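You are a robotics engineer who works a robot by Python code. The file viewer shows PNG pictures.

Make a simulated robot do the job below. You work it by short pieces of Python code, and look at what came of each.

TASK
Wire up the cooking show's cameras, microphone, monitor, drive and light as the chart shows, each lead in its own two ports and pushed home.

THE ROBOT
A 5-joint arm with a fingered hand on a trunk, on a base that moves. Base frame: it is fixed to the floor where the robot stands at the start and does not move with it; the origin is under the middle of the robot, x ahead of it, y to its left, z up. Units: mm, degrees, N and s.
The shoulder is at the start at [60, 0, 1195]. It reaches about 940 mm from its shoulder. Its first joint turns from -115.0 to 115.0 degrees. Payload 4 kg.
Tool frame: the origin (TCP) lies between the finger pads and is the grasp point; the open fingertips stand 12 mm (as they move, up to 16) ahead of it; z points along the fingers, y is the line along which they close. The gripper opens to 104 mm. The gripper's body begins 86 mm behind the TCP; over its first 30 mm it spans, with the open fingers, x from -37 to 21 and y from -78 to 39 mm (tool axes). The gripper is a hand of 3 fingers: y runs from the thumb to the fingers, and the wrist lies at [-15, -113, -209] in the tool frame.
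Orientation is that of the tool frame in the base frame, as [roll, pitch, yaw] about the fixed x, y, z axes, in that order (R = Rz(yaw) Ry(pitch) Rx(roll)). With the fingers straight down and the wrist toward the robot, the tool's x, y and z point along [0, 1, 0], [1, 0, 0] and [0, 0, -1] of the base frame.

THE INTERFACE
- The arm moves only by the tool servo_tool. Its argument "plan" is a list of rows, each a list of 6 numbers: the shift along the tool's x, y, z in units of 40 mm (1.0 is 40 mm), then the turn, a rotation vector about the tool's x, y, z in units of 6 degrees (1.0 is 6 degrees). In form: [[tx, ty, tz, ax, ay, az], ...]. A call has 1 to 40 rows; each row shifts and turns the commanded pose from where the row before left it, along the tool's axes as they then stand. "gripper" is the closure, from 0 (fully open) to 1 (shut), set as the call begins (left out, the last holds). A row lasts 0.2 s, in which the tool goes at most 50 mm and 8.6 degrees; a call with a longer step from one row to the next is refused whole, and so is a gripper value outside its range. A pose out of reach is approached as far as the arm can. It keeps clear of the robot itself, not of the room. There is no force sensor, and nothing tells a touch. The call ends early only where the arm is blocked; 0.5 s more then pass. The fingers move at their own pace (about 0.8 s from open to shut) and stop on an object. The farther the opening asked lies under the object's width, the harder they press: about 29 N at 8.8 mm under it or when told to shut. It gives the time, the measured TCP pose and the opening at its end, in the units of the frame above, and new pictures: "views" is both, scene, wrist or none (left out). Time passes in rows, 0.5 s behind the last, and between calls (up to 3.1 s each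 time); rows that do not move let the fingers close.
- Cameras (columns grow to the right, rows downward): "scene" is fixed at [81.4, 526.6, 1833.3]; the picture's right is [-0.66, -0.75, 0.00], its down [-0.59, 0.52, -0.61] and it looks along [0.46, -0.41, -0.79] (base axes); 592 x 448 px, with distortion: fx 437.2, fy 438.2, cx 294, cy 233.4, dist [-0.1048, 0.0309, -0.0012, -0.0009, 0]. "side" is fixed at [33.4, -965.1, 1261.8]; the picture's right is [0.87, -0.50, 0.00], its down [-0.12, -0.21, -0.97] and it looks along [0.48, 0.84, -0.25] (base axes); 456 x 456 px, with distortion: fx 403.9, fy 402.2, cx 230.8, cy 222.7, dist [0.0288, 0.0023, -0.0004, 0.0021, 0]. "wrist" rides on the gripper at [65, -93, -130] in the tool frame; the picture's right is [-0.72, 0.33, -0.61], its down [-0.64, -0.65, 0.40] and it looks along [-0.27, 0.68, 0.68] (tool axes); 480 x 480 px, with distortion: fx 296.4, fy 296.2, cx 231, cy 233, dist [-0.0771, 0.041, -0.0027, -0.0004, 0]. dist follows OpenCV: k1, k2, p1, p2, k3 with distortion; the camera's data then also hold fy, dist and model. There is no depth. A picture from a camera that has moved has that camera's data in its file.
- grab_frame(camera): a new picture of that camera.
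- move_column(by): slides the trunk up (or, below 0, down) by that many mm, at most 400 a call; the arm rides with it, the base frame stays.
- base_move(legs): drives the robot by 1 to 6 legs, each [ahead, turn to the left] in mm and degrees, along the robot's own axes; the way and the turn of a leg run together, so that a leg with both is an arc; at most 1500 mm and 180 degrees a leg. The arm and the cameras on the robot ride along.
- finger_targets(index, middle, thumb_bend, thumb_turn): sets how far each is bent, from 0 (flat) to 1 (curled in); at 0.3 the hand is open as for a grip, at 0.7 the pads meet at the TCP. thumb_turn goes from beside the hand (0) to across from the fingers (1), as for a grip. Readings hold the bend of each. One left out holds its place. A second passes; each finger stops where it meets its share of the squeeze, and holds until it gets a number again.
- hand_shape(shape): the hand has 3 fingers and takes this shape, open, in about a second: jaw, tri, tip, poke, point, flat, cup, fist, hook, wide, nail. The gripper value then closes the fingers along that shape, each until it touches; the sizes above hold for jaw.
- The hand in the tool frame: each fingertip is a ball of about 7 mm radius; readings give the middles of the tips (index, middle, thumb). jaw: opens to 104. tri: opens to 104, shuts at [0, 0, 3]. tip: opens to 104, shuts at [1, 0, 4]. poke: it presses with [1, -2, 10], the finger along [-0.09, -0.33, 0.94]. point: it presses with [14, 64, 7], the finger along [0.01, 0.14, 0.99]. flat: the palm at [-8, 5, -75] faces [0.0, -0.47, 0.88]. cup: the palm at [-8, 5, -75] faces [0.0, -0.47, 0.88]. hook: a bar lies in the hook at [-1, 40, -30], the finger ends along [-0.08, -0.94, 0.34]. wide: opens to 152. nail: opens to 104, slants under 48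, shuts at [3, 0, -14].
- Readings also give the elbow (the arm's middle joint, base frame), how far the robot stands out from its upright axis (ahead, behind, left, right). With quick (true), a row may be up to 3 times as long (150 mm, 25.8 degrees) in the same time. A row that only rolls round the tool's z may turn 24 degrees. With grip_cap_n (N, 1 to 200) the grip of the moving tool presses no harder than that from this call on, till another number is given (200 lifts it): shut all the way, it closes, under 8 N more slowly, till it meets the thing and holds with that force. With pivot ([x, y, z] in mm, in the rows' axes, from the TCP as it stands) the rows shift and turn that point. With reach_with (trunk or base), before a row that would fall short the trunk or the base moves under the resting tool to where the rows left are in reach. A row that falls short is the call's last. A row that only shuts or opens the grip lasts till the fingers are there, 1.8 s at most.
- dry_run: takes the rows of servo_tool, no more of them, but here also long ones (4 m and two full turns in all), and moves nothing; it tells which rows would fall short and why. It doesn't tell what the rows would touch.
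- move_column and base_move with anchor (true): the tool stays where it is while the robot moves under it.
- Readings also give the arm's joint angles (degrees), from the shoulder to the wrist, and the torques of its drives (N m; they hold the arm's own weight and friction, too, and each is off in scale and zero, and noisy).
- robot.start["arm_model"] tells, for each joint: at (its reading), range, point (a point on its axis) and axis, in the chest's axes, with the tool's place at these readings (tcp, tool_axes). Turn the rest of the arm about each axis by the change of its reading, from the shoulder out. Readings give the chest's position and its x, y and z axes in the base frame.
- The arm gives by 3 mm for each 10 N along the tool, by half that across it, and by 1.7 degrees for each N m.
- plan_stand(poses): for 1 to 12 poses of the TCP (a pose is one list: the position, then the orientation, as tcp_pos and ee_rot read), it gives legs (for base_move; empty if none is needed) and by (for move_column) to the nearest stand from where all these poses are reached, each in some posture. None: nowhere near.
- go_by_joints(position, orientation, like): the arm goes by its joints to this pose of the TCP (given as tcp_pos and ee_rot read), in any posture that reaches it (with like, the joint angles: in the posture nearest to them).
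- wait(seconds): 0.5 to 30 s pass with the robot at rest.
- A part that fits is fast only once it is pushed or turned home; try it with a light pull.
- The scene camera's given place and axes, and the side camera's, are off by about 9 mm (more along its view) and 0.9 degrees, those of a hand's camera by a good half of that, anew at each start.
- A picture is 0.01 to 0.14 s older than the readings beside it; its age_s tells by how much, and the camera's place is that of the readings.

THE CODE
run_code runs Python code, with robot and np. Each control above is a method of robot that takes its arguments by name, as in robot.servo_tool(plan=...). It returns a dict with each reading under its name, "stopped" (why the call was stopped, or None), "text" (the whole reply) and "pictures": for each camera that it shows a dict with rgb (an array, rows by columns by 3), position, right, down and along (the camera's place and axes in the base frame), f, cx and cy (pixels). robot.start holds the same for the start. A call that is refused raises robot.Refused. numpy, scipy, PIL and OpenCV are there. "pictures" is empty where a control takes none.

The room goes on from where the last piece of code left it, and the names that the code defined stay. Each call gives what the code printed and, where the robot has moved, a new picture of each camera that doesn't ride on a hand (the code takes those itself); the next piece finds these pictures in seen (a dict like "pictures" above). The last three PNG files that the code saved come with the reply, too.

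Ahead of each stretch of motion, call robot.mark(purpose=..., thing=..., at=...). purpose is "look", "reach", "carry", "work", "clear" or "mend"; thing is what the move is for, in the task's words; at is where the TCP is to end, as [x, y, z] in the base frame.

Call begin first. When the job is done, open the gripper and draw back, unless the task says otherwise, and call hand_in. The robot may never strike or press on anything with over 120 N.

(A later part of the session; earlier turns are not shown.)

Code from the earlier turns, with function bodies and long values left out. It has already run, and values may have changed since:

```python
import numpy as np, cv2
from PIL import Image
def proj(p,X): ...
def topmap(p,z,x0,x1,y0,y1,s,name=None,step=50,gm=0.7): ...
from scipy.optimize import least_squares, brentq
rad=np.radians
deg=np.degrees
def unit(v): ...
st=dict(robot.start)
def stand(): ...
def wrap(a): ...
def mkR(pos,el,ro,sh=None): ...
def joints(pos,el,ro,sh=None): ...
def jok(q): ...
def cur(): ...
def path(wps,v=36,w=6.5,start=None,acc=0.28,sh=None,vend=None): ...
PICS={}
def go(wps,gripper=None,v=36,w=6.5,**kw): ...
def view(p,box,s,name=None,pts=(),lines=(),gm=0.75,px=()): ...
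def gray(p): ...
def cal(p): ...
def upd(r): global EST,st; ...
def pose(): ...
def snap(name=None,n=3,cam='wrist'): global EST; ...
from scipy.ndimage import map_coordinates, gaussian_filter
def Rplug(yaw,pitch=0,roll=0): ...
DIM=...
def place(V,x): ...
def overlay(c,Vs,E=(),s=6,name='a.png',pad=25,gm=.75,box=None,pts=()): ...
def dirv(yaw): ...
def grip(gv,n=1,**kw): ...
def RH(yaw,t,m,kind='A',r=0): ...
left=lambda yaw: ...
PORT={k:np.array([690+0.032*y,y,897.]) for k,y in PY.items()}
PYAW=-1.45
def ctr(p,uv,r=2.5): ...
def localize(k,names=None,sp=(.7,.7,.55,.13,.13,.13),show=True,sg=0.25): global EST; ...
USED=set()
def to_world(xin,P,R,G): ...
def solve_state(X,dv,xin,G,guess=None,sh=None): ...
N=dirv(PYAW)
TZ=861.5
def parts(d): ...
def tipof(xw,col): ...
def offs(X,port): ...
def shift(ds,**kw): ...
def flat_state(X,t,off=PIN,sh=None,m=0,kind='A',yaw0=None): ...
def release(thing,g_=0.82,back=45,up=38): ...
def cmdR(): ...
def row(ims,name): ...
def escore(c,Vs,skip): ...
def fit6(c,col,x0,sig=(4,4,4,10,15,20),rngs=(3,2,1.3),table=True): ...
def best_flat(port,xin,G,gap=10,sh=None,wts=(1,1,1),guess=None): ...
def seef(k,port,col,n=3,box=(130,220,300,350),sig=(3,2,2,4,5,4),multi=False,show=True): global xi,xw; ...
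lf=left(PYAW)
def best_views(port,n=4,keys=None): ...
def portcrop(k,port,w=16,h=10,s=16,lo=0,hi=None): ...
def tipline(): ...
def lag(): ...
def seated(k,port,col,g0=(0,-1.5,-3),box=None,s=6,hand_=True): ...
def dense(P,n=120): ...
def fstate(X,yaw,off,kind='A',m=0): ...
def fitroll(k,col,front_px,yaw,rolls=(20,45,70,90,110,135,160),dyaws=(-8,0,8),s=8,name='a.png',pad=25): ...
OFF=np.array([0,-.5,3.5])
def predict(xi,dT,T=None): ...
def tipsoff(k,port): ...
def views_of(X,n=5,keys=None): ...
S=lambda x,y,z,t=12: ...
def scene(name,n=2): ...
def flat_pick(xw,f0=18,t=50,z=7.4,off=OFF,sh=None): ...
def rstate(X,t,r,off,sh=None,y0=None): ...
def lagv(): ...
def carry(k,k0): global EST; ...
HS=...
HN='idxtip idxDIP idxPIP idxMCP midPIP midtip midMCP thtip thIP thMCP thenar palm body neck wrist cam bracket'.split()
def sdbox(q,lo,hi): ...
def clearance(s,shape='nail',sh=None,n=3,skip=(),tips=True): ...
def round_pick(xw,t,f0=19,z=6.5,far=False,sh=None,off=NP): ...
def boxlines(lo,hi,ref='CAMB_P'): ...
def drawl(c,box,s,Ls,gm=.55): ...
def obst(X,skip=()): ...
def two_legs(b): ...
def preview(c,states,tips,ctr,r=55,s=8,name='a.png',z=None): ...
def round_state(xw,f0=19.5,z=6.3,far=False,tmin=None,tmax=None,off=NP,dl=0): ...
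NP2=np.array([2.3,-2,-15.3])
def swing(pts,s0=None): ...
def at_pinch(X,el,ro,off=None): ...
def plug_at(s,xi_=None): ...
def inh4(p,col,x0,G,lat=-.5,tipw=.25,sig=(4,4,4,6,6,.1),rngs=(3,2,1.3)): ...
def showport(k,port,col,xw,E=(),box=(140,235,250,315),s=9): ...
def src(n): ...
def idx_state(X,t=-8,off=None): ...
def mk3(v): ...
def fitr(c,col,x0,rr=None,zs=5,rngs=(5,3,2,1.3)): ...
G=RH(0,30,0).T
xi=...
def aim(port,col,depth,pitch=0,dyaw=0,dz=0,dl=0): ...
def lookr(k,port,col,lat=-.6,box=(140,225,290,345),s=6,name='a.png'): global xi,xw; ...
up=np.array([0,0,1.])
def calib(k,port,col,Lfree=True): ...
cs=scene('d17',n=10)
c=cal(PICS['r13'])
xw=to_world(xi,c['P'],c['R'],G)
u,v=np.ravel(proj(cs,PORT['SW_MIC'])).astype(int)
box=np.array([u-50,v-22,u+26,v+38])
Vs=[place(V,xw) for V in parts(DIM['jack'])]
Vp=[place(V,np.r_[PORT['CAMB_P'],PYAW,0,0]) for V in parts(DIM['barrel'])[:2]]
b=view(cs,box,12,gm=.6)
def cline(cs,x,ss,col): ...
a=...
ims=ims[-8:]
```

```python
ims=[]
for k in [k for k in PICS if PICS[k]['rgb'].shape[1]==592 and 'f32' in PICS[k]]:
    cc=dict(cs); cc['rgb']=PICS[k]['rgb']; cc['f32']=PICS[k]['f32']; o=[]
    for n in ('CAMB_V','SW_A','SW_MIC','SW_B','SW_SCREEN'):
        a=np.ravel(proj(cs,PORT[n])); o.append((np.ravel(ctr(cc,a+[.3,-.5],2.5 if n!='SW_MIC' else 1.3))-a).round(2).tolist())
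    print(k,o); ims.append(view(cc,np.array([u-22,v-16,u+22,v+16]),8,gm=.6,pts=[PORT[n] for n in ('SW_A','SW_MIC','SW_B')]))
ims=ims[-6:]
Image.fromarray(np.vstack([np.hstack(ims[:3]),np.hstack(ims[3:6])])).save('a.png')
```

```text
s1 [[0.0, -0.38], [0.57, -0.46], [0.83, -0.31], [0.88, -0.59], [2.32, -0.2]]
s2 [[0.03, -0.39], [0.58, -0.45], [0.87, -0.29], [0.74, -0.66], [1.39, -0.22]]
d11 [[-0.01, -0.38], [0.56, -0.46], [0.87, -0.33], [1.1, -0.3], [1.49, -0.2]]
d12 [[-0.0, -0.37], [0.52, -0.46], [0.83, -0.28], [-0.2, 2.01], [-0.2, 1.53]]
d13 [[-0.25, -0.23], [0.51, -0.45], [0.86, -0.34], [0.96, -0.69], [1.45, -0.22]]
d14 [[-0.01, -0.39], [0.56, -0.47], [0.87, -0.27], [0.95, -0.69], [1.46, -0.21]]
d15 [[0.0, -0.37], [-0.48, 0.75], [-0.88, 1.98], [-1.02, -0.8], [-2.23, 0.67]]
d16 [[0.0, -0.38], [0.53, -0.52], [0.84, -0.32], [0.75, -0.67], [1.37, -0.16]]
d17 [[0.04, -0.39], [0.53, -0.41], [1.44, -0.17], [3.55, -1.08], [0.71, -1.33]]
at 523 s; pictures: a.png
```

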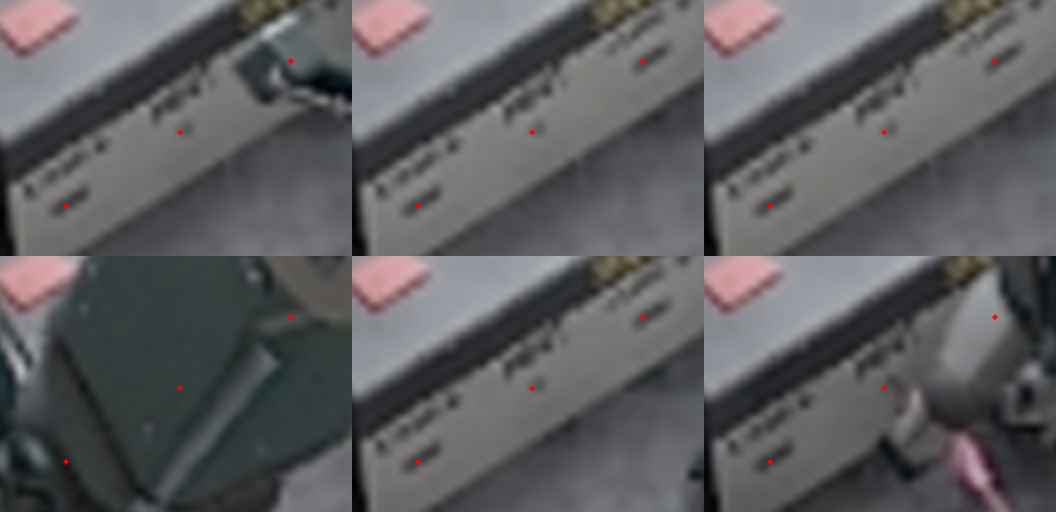

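```python
shift([-N*2,-N*2.4-up*4,-N*2.4-up*9,-N*1-up*11,N*.3-up*10.5,N*.6-up*8.5,N*.9-up*6.5,N*1.2-up*4.5,N*1.5-up*2.5,N*1.8-up*1])
p=snap('r14',2); carry('r14','r12'); c=cal(p)
def fitin(k,port,col,lat=-.6,box=(140,225,290,345),s=6,name='a.png',pits=(0,)):
    global xi,xw
    p=PICS[k]; c=cal(p); best=None; m=(p['tips'][0]+p['tips'][2])/2@G
    for dp in pits:
        x_=xi.copy(); Rn=Rplug(x_[3]+dp*.4,x_[4]+dp)@Rplug(x_[3],x_[4]).T; x_[:3]=m+Rn@(x_[:3]-m); x_[3]+=dp*.4; x_[4]+=dp
        for rn in ((4,2.5,1.5),(2,1.5,1.2)): x_,sd,E,res,q=inh4(p,col,x_,G,lat=lat,tipw=.15,sig=(6,6,6,12,12,.1),rngs=rn)
        sc=len(E)/(res[0]+.1)
        if best is None or sc>best[0]: best=(sc,x_,E,res,q)
    sc,xi,E,res,q=best
    xw=to_world(xi,c['P'],c['R'],G); print('xi',xi,res,'tips',q.ravel(),'\n  world',xw,'front',offs(xw[:3],port),'tip',offs(tipof(xw,col),port),'lag',lag(),list(p.get('ports',[])))
    im=showport(k,port,col,xw,E,box=box,s=s)
    if name: Image.fromarray(im).save(name)
    return im
fitin('r14','SW_MIC','pink',pits=(0,-10,10));
```

```text
t=525.8 n=10 tcp=[665.1  58.3 879.2] err=[ 1.1  -1.74  1.48] rot=[ 0.01 -0.04 -0.21] w=5.8 tips=[3.7, 4.7, -12.7],[1.4, -17.1, -15.2] q=[2.0, 61.3, 0.0, 83.4, 0.0, 17.6, 71.7] tq=[-0.6, -23.76, 0.19, -6.83, -0.01, -0.64, 0.09]
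xi [13.75  3.93 15.68 -8.03 14.27 -0.02] [0.21] tips [-15.75 -10.9    1.08 -21.56  10.23   3.61] 
  world [681.72  57.28 892.34  -1.37  -0.65  27.85] front [-10.88  -0.78  -0.62] tip [ 3.12 -0.76 -0.78] lag [1.25 1.44 0.48] []
at 526 s; pictures: scene, side, a.png
```

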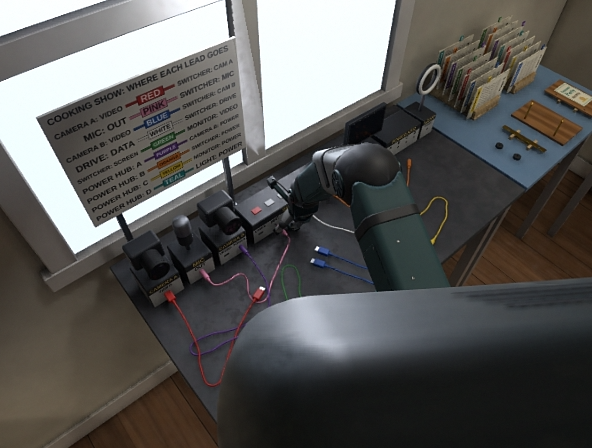

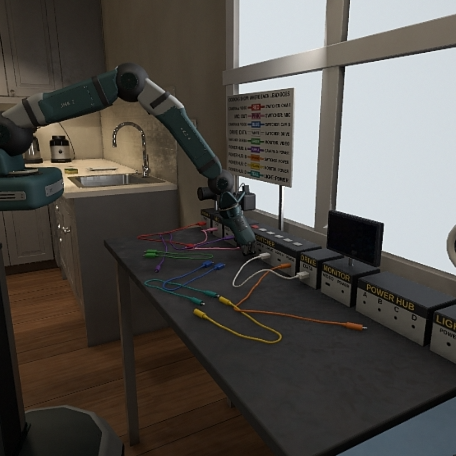

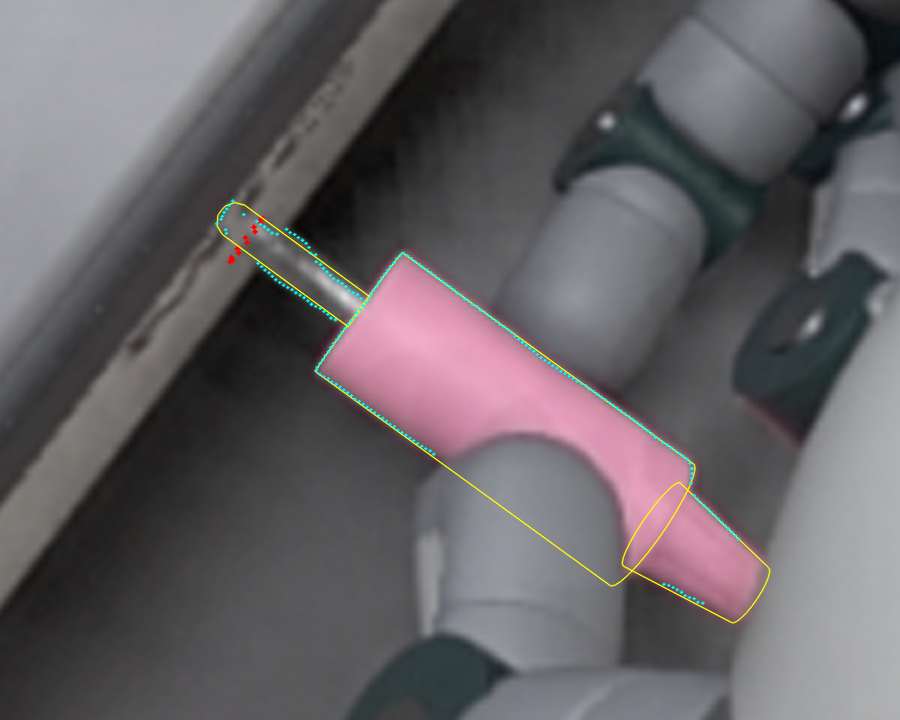

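```python
shift([N*2+lf*.2,N*4+lf*.3,N*5.7+lf*.3],gripper=1.0,grip_cap_n=5)
p=snap('r15',2); carry('r15','r12')
a=fitin('r15','SW_MIC','pink',name=None); b=seated('r15','SW_MIC','pink',g0=(-4,-6,-8,-10)); row([a,b],'a.png'); print(tipsoff('r15','SW_MIC'))
```

```text
t=526.8 n=3 tcp=[670.8  59.5 879.4] err=[0.04 1.21 0.17] rot=[ 0.14  0.03 -0.3 ] w=3.8 tips=[4.2, 6.3, -13.2],[3.3, -14.5, -15.6] q=[1.8, 61.9, 0.0, 82.1, 0.0, 18.4, 71.9] tq=[-1.44, -23.77, 0.14, -7.42, -0.03, -1.03, 0.17]
xi [13.23  3.02 14.84 -5.57 17.23 -0.02] [0.13] tips [-14.91 -10.85   3.25 -18.24   9.66   6.  ] 
  world [685.59  57.49 891.24  -0.69   3.05  28.63] front [-7.01 -0.47 -1.72] tip [ 6.97 -0.28 -0.97] lag [1.51 1.05 1.09] []
r15 SW_MIC gap,lat,z,yaw,pitch,roll [-6.85 -0.41 -0.39  0.34  0.16  0.  ] sd 0.07 [0.12] 123
[[-21.6, -11.7, -4.9], [-25.8, 4.9, 7.2]]
at 527 s; pictures: scene, side, a.png
```

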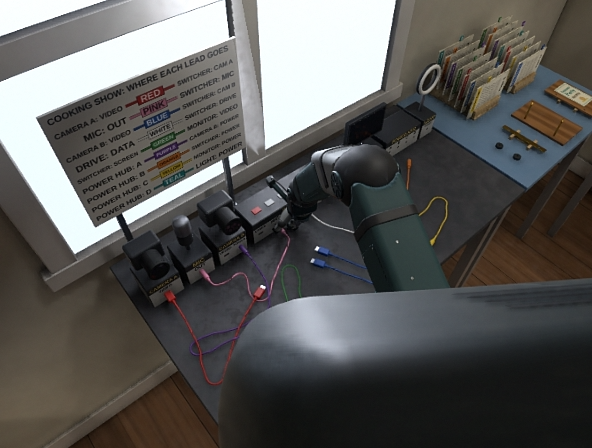

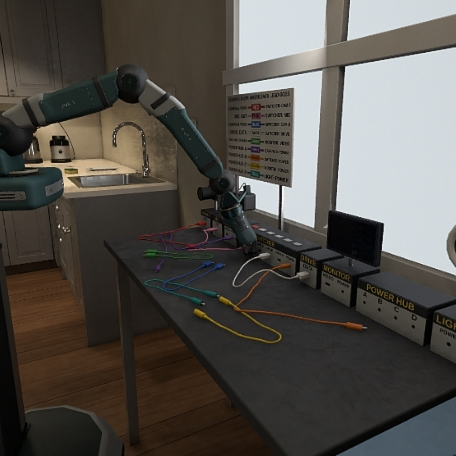

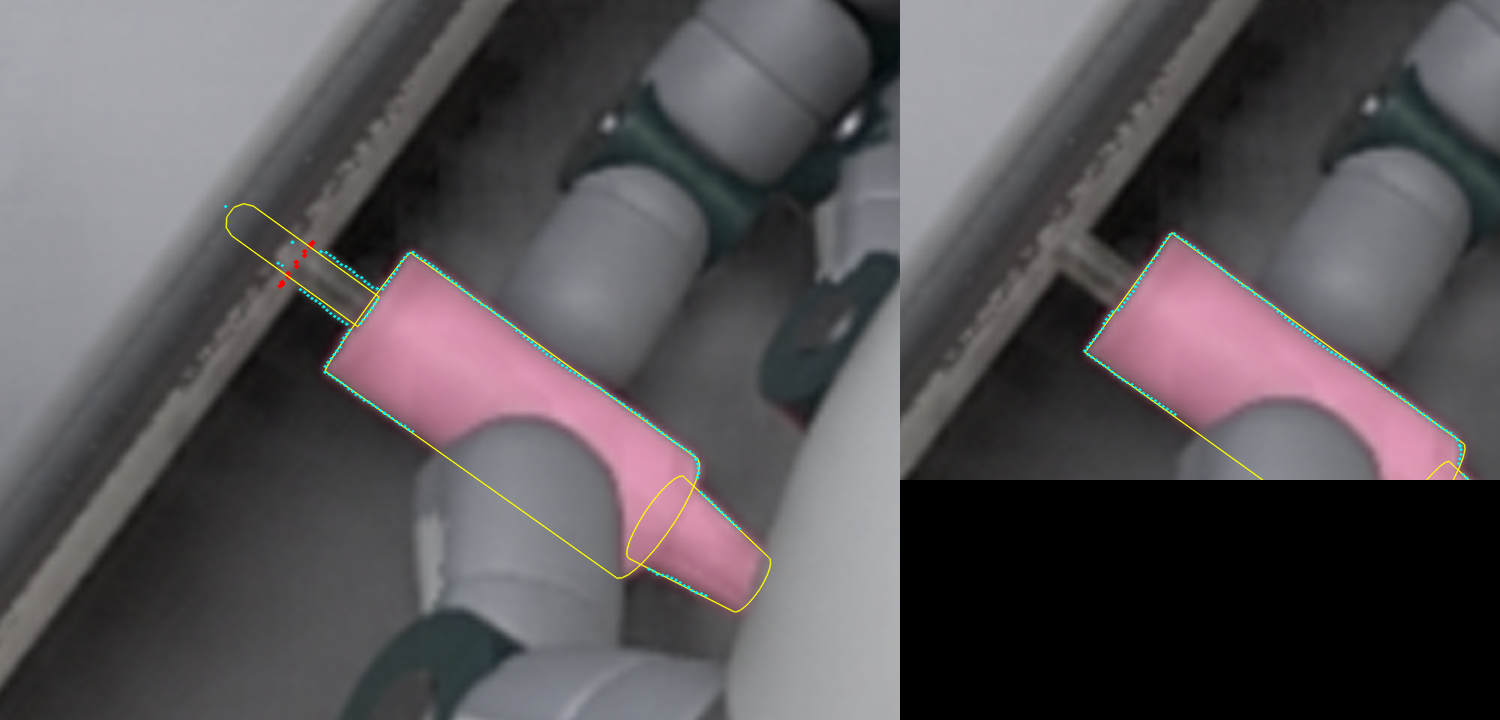

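```python
def axis_state(port,gap,f0=21,t=28,off=NP2,dl=0,dz=0):
    Gt=RH(0,t,0).T; xin=np.r_[off@Gt+[f0,0,0],0,0,0]
    return solve_state(PORT[port]-N*gap+lf*dl+[0,0,dz],N,xin,Gt,guess=cur())
s=axis_state('SW_MIC',6.85,21.5,27); print(s-cur(),clearance(s,tips=False))
grip(0.84,grip_cap_n=200)
go([s],v=6,w=5)
p=snap('r16',2); localize('r16'); print(tipsoff('r16','SW_MIC'),lag())
Image.fromarray(seated('r16','SW_MIC','pink',g0=(-6,-8),box=(140,225,290,345))).save('a.png')
```

```text
[-0.21  5.63  0.26 -5.04 14.14] [(10, 'midPIP', 'table'), (16, 'idxPIP', 'table'), (22, 'thIP', 'boxes')]
t=528.0 tcp=[671.3, 58.8, 878.6] w=19.4 tips=[[3.5, 16.2, -14.3], [-9.6, -4.3, -47.9], [2.8, -16.6, -15.5]] bend=[0.72, 0.94, 0.5, 1.0] tq=[-0.12, -22.17, 0.17, -5.25, -0.07, -0.43, 0.05]
t=529.9 n=7 tcp=[669.3  66.7 880.5] err=[-0.02  2.18  1.02] rot=[0.01 0.08 0.07] w=18.1 tips=[3.5, 16.2, -14.3],[3.1, -16.3, -15.0] q=[1.1, 59.8, 0.0, 89.6, 0.0, 8.1, 86.1] tq=[-0.18, -21.04, 0.26, -5.53, -0.03, -0.38, 0.0]
loc r16 [-0.34 -0.43 -0.11 -0.    0.    0.01] ['SW_A', 'SW_B'] max px 0.04
[[-26.7, -14.1, -9.0], [-27.4, 13.2, 8.8]] [-0.51  0.32  0.31]
r16 SW_MIC gap,lat,z,yaw,pitch,roll [-6.46 -0.24 -0.48 -0.93  2.4   0.  ] sd 0.06 [0.1] 146
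at 530 s; pictures: scene, side, a.png
```

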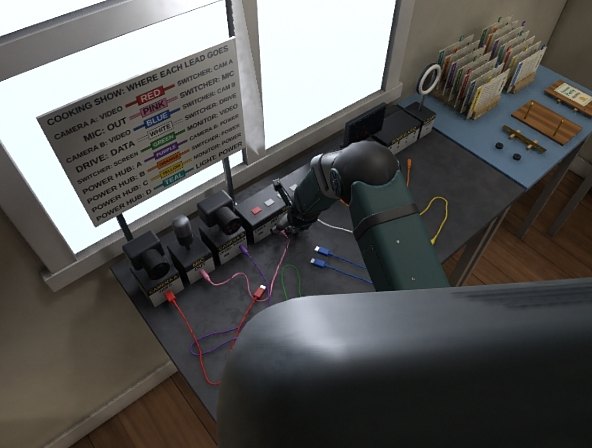

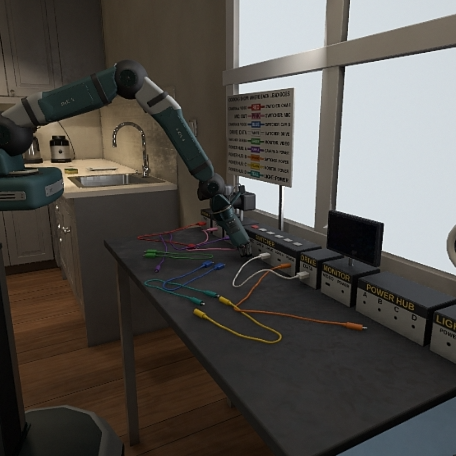

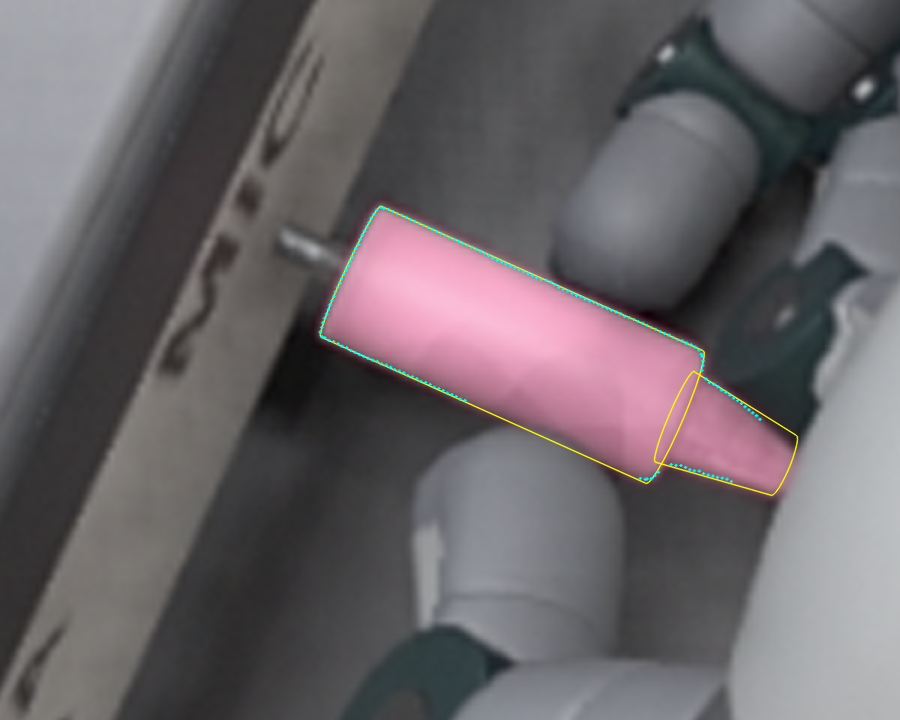

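```python
grip(1.0,grip_cap_n=26)
shift([N*3,N*6,N*9,N*11.5,N*13.5])
p=snap('r17',2); d=localize('r17')
if d is None: carry('r17','r16')
print(tipsoff('r17','SW_MIC'),lag())
Image.fromarray(seated('r17','SW_MIC','pink',g0=(0,-2,-4,-6),box=(140,225,290,345))).save('a.png')
```

```text
t=531.4 tcp=[670.6, 64.8, 879.7] w=6.0 tips=[[2.6, 9.2, -14.0], [-8.3, -2.5, -52.9], [1.9, -11.2, -16.3]] bend=[0.75, 0.97, 0.5, 1.0] tq=[-0.36, -22.33, 0.27, -5.15, -0.03, -0.41, 0.07]
t=532.7 n=5 tcp=[679.   65.  880.6] err=[-5.1   0.54  0.9 ] rot=[ 0.14 -0.03 -0.29] w=6.4 tips=[2.6, 9.2, -14.0],[1.6, -10.4, -15.8] q=[0.8, 60.9, 0.0, 87.0, 0.0, 9.6, 86.4] tq=[-4.12, -26.26, 0.21, -11.27, 0.02, -2.94, 0.19]
[[-18.6, -8.5, -5.5], [-20.3, 7.4, 6.0]] [5.21 0.65 0.34]
r17 SW_MIC gap,lat,z,yaw,pitch,roll [ 0.11 -0.67 -0.   -1.41  1.12 -0.  ] sd 0.07 [0.13] 129
at 533 s; pictures: scene, side, a.png
```

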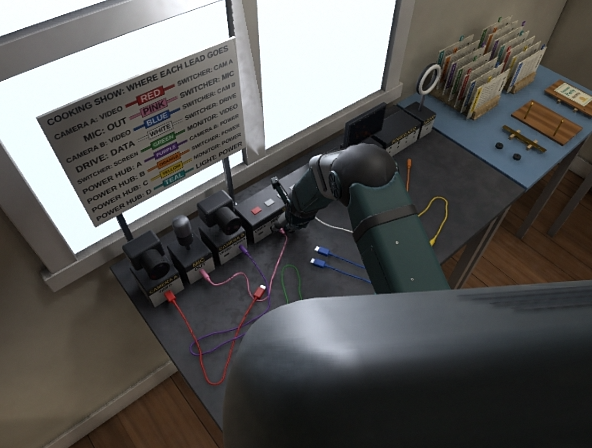

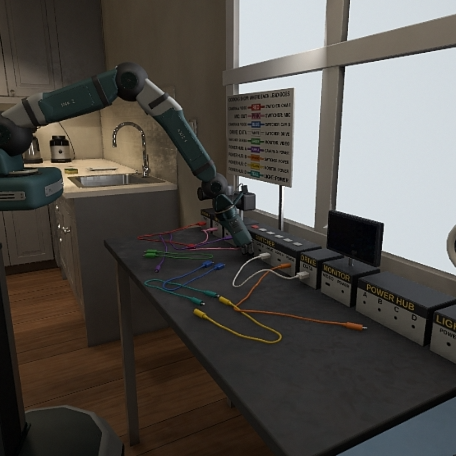

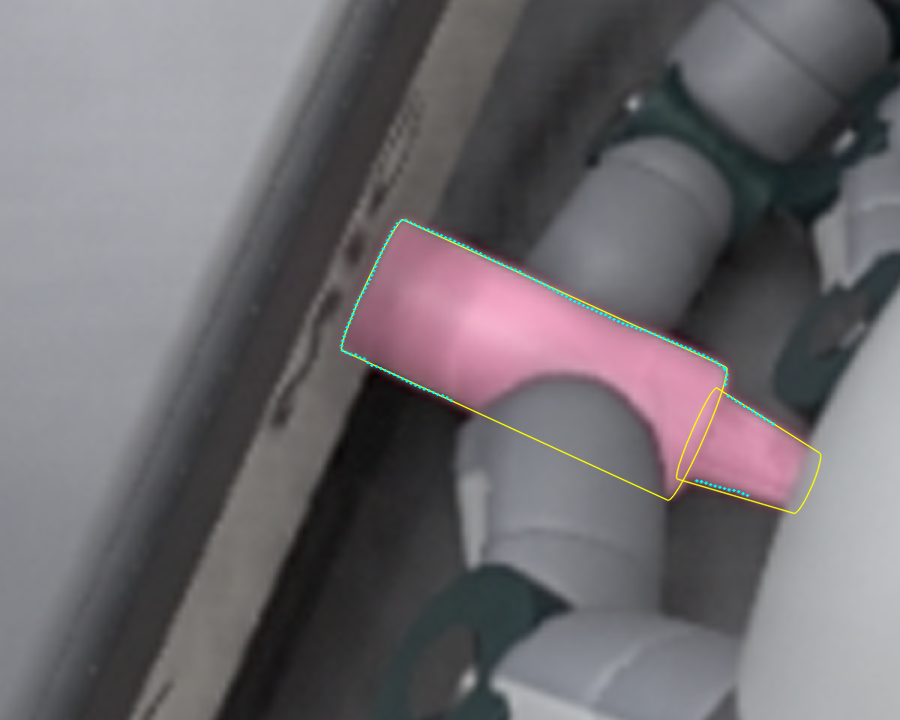

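```python
def pulltest(k,k0,port,col,extra=3.8,box=(140,225,290,345)):
    L_=lagv(); shift([-L_*.6,-L_-N*extra*.5,-L_-N*extra])
    p=snap(k,2); d=localize(k,show=False)
    if d is None: carry(k,k0)
    print(tipsoff(k,port),'lag',lag())
    Image.fromarray(seated(k,port,col,g0=(0,-2,-4),box=box)).save('a.png')
pulltest('r18','r16','SW_MIC','pink')
```

```text
t=533.5 n=3 tcp=[675.6  64.9 879.4] err=[ 6.46  0.59 -1.13] rot=[-0.1  -0.18  0.01] w=6.0 tips=[2.6, 9.2, -14.0],[2.7, -11.2, -16.1] q=[1.0, 60.5, 0.0, 88.0, 0.0, 8.9, 86.4] tq=[0.74, -21.17, 0.18, -3.66, -0.01, 0.3, 0.02]
[[-20.8, -9.0, -6.7], [-21.7, 7.2, 5.9]] lag [-1.46  0.36  0.85]
r18 SW_MIC gap,lat,z,yaw,pitch,roll [-0.22 -0.78 -0.24 -1.48  1.52  0.  ] sd 0.07 [0.09] 132
at 533 s; pictures: scene, side, a.png
```

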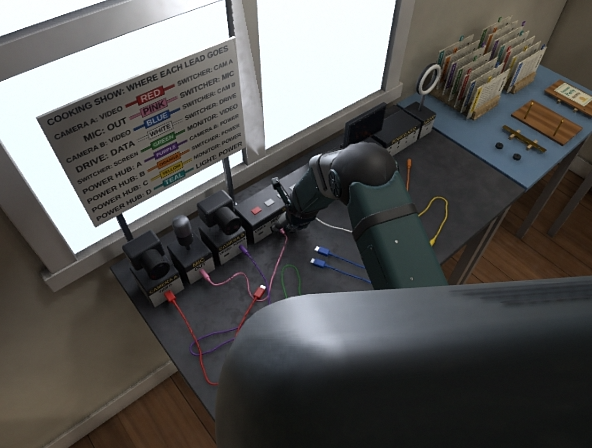

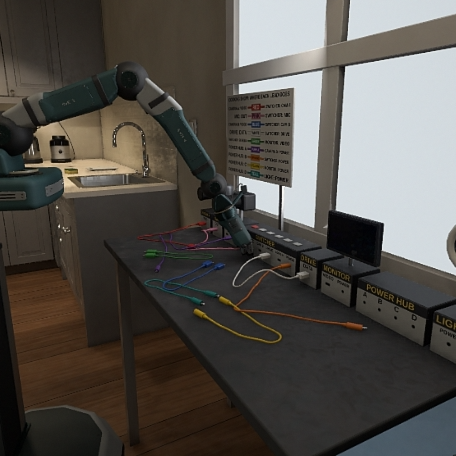

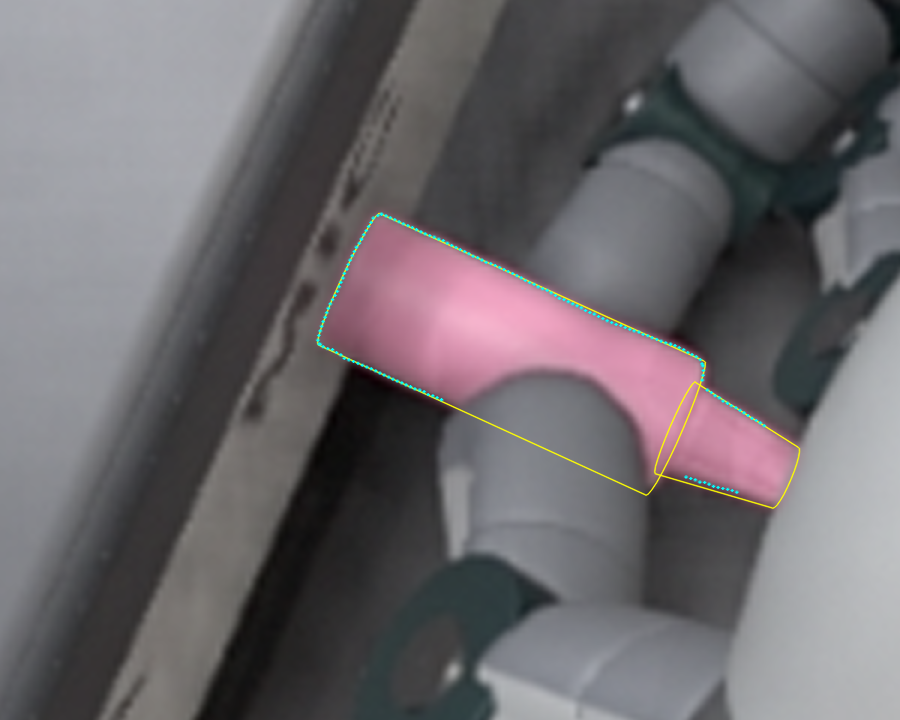

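```python
USED.add('SW_MIC') if isinstance(USED,set) else USED.append('SW_MIC'); print(USED)
cs=scene('d18',n=8)
Image.fromarray(topmap(cs,TZ+4,320,720,-100,480,2,step=50)).save('a.png')
Image.fromarray(PICS['r18']['rgb'].astype(np.uint8)).resize((960,960),Image.LANCZOS).save('b.png')
print(HS,HN)
```

```text
{'CAMA', 'SW_MIC', 'SW_DRIVE', 'SW_POWER', 'CAMB_P', 'DRIVE', 'MIC'}
{'nail': [((3, 12, -13), 7), ((4, 26, -18), 8), ((5, 42, -38), 10), ((8, 28, -75), 14), ((-10, 27, -26), 9), ((-9, -3, -50), 8), ((-12, 28, -75), 14), ((2, -14, -13), 7), ((3, -32, -24), 10), ((4, -40, -55), 19), ((0, -42, -85), 22), ((-6, 5, -95), 30), ((-8, -35, -120), 35), ((-12, -75, -160), 38), ((-15, -113, -209), 52), ((68, -92, -132), 21), ((40, -90, -150), 11)], 'tip': [((1, 14, 4), 7), ((3, 26, -9), 8), ((5, 42, -33), 10), ((8, 28, -75), 14), ((-10, 27, -24), 9), ((-9, -3, -50), 8), ((-12, 28, -75), 14), ((0, -16, 3), 7), ((3, -32, -18), 10), ((4, -40, -55), 19), ((0, -42, -85), 22), ((-6, 5, -95), 30), ((-8, -35, -120), 35), ((-12, -75, -160), 38), ((-15, -113, -209), 52), ((68, -92, -132), 21), ((40, -90, -150), 11)]} ['idxtip', 'idxDIP', 'idxPIP', 'idxMCP', 'midPIP', 'midtip', 'midMCP', 'thtip', 'thIP', 'thMCP', 'thenar', 'palm', 'body', 'neck', 'wrist', 'cam', 'bracket']
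at 533 s; pictures: a.png, b.png
```

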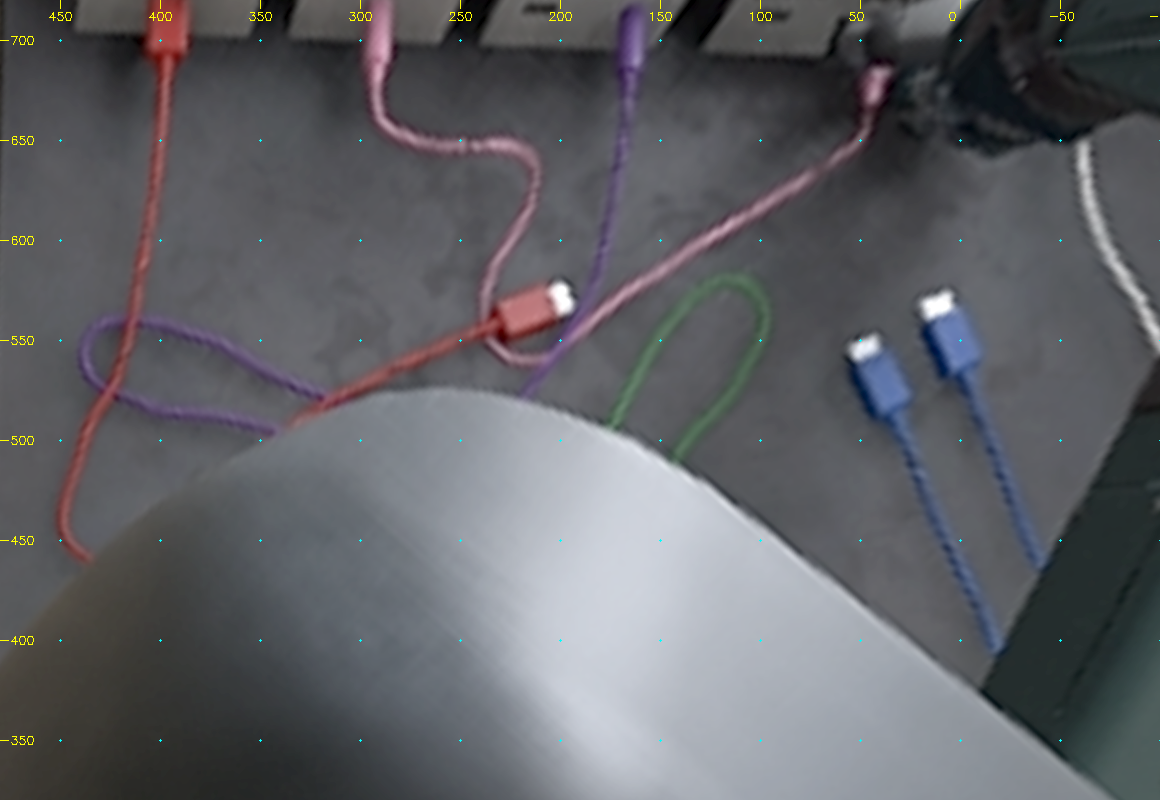

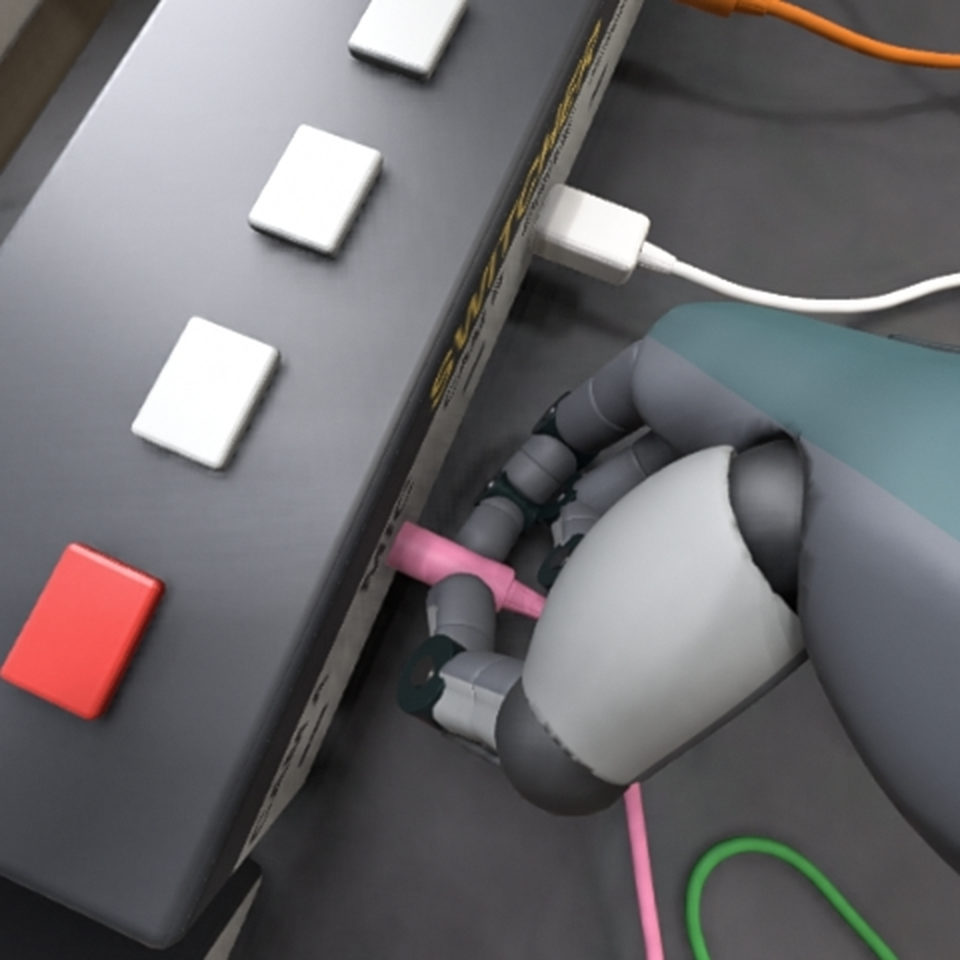

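```python
def far_state(X,t,off=OFF,sh=None):
    sh=stand() if sh is None else sh; az=deg(np.arctan2(X[1]-sh[1],X[0]-sh[0]))
    return flat_state(np.array(X,float),t,off=off,sh=sh,yaw0=az+deg(np.arctan2(.75,np.sin(rad(t))))-180)
sh_,y=far_state([564,219,TZ+55],-23); print(sh_,y,joints(sh_[:3],sh_[3],sh_[4]))
sp_,y=far_state([564,219,TZ+9],-23); print(sp_,y,joints(sp_[:3],sp_[3],sp_[4]),clearance(sp_,'tip',n=4))
s0=cur(); zt=pose()[1][:,2]
W=[s0+np.r_[-zt*13-N*4,0,0],s0+np.r_[-zt*38-N*40,0,0],np.r_[590,140,TZ+68,85,125],sh_]
Q=path(W,v=30,w=7.5)
for s in Q: print(s.round(0),clearance(s,n=2,skip=('SW_MIC',)),jok(joints(s[:3],s[3],s[4])))
```

```text
[564.05 217.54 919.72 132.67 144.79] -67.93988701080856 [-14.41  70.05  60.63  91.99 144.79 636.77]
[564.05 217.54 873.72 132.67 144.79] -67.93988701080856 [-14.41  76.29  56.28  90.11 144.79 647.17] [(-17, 'wrist', 'lensB'), (-13, 'neck', 'lensB'), (0, 'bracket', 'lensB'), (1, 'idxtip', 'table')]
[673.  62. 883.  67.  86.] [(14, 'midPIP', 'table'), (15, 'idxDIP', 'table')] True
[663.  57. 891.  67.  86.] [(22, 'midPIP', 'table'), (23, 'idxDIP', 'table')] True
[644.  52. 899.  67.  86.] [(29, 'idxPIP', 'SW_DRIVE'), (30, 'midPIP', 'table')] True
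[617.  48. 909.  67.  86.] [(40, 'midPIP', 'table'), (41, 'idxDIP', 'table')] True
[605.  65. 918.  70.  94.] [(48, 'idxDIP', 'table'), (48, 'midPIP', 'table')] True
[601.  84. 923.  73. 103.] [(51, 'idxDIP', 'table'), (52, 'midPIP', 'table')] True
[597. 104. 926.  77. 111.] [(54, 'idxDIP', 'table'), (55, 'midPIP', 'table')] True
[594. 125. 929.  81. 120.] [(56, 'idxDIP', 'table'), (58, 'midPIP', 'table')] True
[588. 145. 929.  87. 127.] [(58, 'idxDIP', 'table'), (61, 'idxPIP', 'table')] True
[583. 162. 929.  94. 132.] [(60, 'idxDIP', 'table'), (64, 'idxtip', 'table')] True
[579. 175. 929. 101. 136.] [(61, 'idxDIP', 'table'), (65, 'idxtip', 'table')] True
[575. 187. 927. 108. 139.] [(54, 'cam', 'lensB'), (62, 'thMCP', 'lensB')] True
[571. 197. 926. 115. 141.] [(37, 'cam', 'lensB'), (54, 'neck', 'lensB')] True
[568. 206. 924. 122. 143.] [(22, 'cam', 'lensB'), (35, 'neck', 'lensB')] True
[566. 212. 922. 128. 144.] [(11, 'cam', 'lensB'), (19, 'neck', 'lensB')] True
[565. 216. 920. 131. 145.] [(5, 'cam', 'lensB'), (9, 'neck', 'lensB')] True
[564. 218. 920. 133. 145.] [(3, 'cam', 'lensB'), (5, 'neck', 'lensB')] True
at 533 s; pictures: none, as the robot has not moved
```

```python
def b_state(X,t,off=OFF,sh=None):
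    """reversed near grip: t is the tilt in the plug's own terms; returns state and plug yaw"""
    s,y=flat_state(np.array(X,float),-t,off=off,sh=sh); return s,wrap(y-180)
sp_,y=b_state([564,219,TZ+9],23); print(sp_,y,joints(sp_[:3],sp_[3],sp_[4]),clearance(sp_,'tip',n=4))
def hold_state(X,yaw,pitch,at,off=OFF,guess=None,sh=None):
    dv=Rplug(yaw,pitch)[:,0]
    def f(v):
        R=mkR(v[:3],v[3],v[4],sh); return np.r_[v[:3]+R@off-np.array(X,float),100*(R@at-dv)]
    r_=least_squares(f,cur() if guess is None else guess); assert r_.cost<.5,r_.cost; return r_.x
Rp=mkR(sp_[:3],sp_[3],sp_[4]); at=Rp.T@dirv(y); upv=Rp.T@np.array([0,0,1.]); lfv=Rp.T@left(y)
s=sp_
for pit in (0,15,-15):
  s=sp_
  for yw in (-50,-30,-10,10,22,35):
    s=hold_state([599,283,TZ+17],yw,pit,at,guess=s); R=mkR(s[:3],s[3],s[4]); print(pit,yw,s.round(0),'roll',round(deg(np.arcsin((R@lfv)[2]))),clearance(s,'tip',n=3),jok(joints(s[:3],s[3],s[4])))
```

```text
[563.89 220.45 873.72  47.33 -35.21] -65.76460732983104 [-16.58  51.67 122.8  -37.14 -35.21 397.95] [(1, 'idxtip', 'table'), (2, 'thtip', 'table'), (11, 'idxDIP', 'table'), (18, 'thIP', 'table')]
0 -50 [599. 285. 882.  57. -45.] roll -12 [(6, 'idxtip', 'table'), (14, 'idxDIP', 'table'), (14, 'thtip', 'table')] True
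0 -30 [599. 285. 881.  67. -66.] roll -25 [(3, 'idxtip', 'table'), (7, 'idxDIP', 'table'), (17, 'idxPIP', 'table')] True
0 -10 [598. 285. 881.  71. -86.] roll -34 [(1, 'idxtip', 'table'), (3, 'idxDIP', 'table'), (10, 'idxPIP', 'table')] True
0 10 [ 597.  285.  881.   72. -107.] roll -40 [(0, 'idxDIP', 'table'), (0, 'idxtip', 'table'), (4, 'idxPIP', 'table')] True
0 22 [ 597.  285.  880.   71. -120.] roll -44 [(-2, 'idxDIP', 'table'), (-1, 'idxtip', 'table'), (0, 'idxPIP', 'table')] True
0 35 [ 596.  284.  880.   69. -134.] roll -49 [(-5, 'idxPIP', 'table'), (-4, 'idxDIP', 'table'), (-2, 'idxtip', 'table')] True
15 -50 [598. 285. 881.  34. -48.] roll 6 [(9, 'thtip', 'table'), (10, 'idxtip', 'table'), (19, 'thIP', 'table')] True
15 -30 [598. 285. 881.  49. -68.] roll -15 [(5, 'idxtip', 'table'), (10, 'idxDIP', 'table'), (14, 'thtip', 'table')] True
15 -10 [597. 285. 881.  55. -87.] roll -28 [(2, 'idxtip', 'table'), (3, 'idxDIP', 'table'), (9, 'idxPIP', 'table')] True
15 10 [ 597.  285.  880.   57. -107.] roll -39 [(-2, 'idxDIP', 'table'), (-2, 'idxPIP', 'table'), (0, 'idxtip', 'table')] True
15 22 [ 596.  285.  880.   56. -119.] roll -46 [(-8, 'idxPIP', 'table'), (-5, 'idxDIP', 'table'), (-1, 'idxtip', 'table')] True
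15 35 [ 596.  284.  879.   53. -133.] roll -54 [(-15, 'idxPIP', 'table'), (-9, 'idxDIP', 'table'), (-2, 'idxtip', 'table')] True
-15 -50 [600. 285. 881.  84. -48.] roll -33 [(2, 'idxtip', 'table'), (5, 'idxDIP', 'table'), (14, 'idxPIP', 'table')] True
-15 -30 [600. 285. 881.  86. -68.] roll -35 [(1, 'idxtip', 'table'), (4, 'idxDIP', 'table'), (12, 'idxPIP', 'table')] True
-15 -10 [599. 285. 881.  87. -87.] roll -37 [(1, 'idxtip', 'table'), (3, 'idxDIP', 'table'), (10, 'idxPIP', 'table')] True
-15 10 [ 598.  285.  881.   87. -107.] roll -38 [(1, 'idxtip', 'table'), (2, 'idxDIP', 'table'), (9, 'idxPIP', 'table')] True
-15 22 [ 597.  285.  881.   87. -119.] roll -39 [(1, 'idxtip', 'table'), (2, 'idxDIP', 'table'), (9, 'idxPIP', 'table')] True
-15 35 [ 597.  285.  881.   86. -133.] roll -39 [(0, 'idxtip', 'table'), (2, 'idxDIP', 'table'), (8, 'idxPIP', 'table')] True
at 533 s; pictures: none, as the robot has not moved
```

```python
sh_,y=b_state([556,222,TZ+52],23)
s0=cur(); zt=pose()[1][:,2]
Wc=[s0+np.r_[-zt*13-N*4,0,0],s0+np.r_[-zt*38-N*40,0,0],np.r_[585,135,TZ+72,56,30],sh_]
print(min(clearance(s,n=1,skip=('SW_MIC',))[0] for s in path(Wc,v=30,w=7.8)[1:]))
W=release('pink lead',0.8,back=40,up=38)
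robot.mark(purpose='reach',thing='red lead',at=[float(v) for v in sh_[:3]])
go(W+Wc[2:],v=30,w=7.8)
upd(robot.hand_shape(shape='tip')); print(st['time'],st['gripper_width'])
p=snap('t1'); localize('t1'); c=cal(p)
Image.fromarray(topmap(c,TZ+4,490,670,150,330,5,step=10)).save('a.png')
Image.fromarray(p['rgb'].astype(np.uint8)).resize((960,960),Image.LANCZOS).save('b.png')
```

```text
(22, 'midPIP', 'table')
t=540.0 n=24 tcp=[557.2 223.  916.3] err=[ 1.31 -0.45 -0.42] rot=[-0.05 -0.13  0.02] w=20.1 tips=[3.2, 17.8, -13.0],[1.9, -18.0, -14.9] q=[-17.1, 44.0, 0.0, 127.0, 0.0, -33.7, -35.3] tq=[-0.14, -16.3, 0.02, -2.83, -0.01, -0.78, 0.18]
540.9 94.8
loc t1 [ 0.57  0.57 -0.05  0.02 -0.    0.12] ['SW_B'] max px 0.1
at 541 s; pictures: scene, side, a.png, b.png
```

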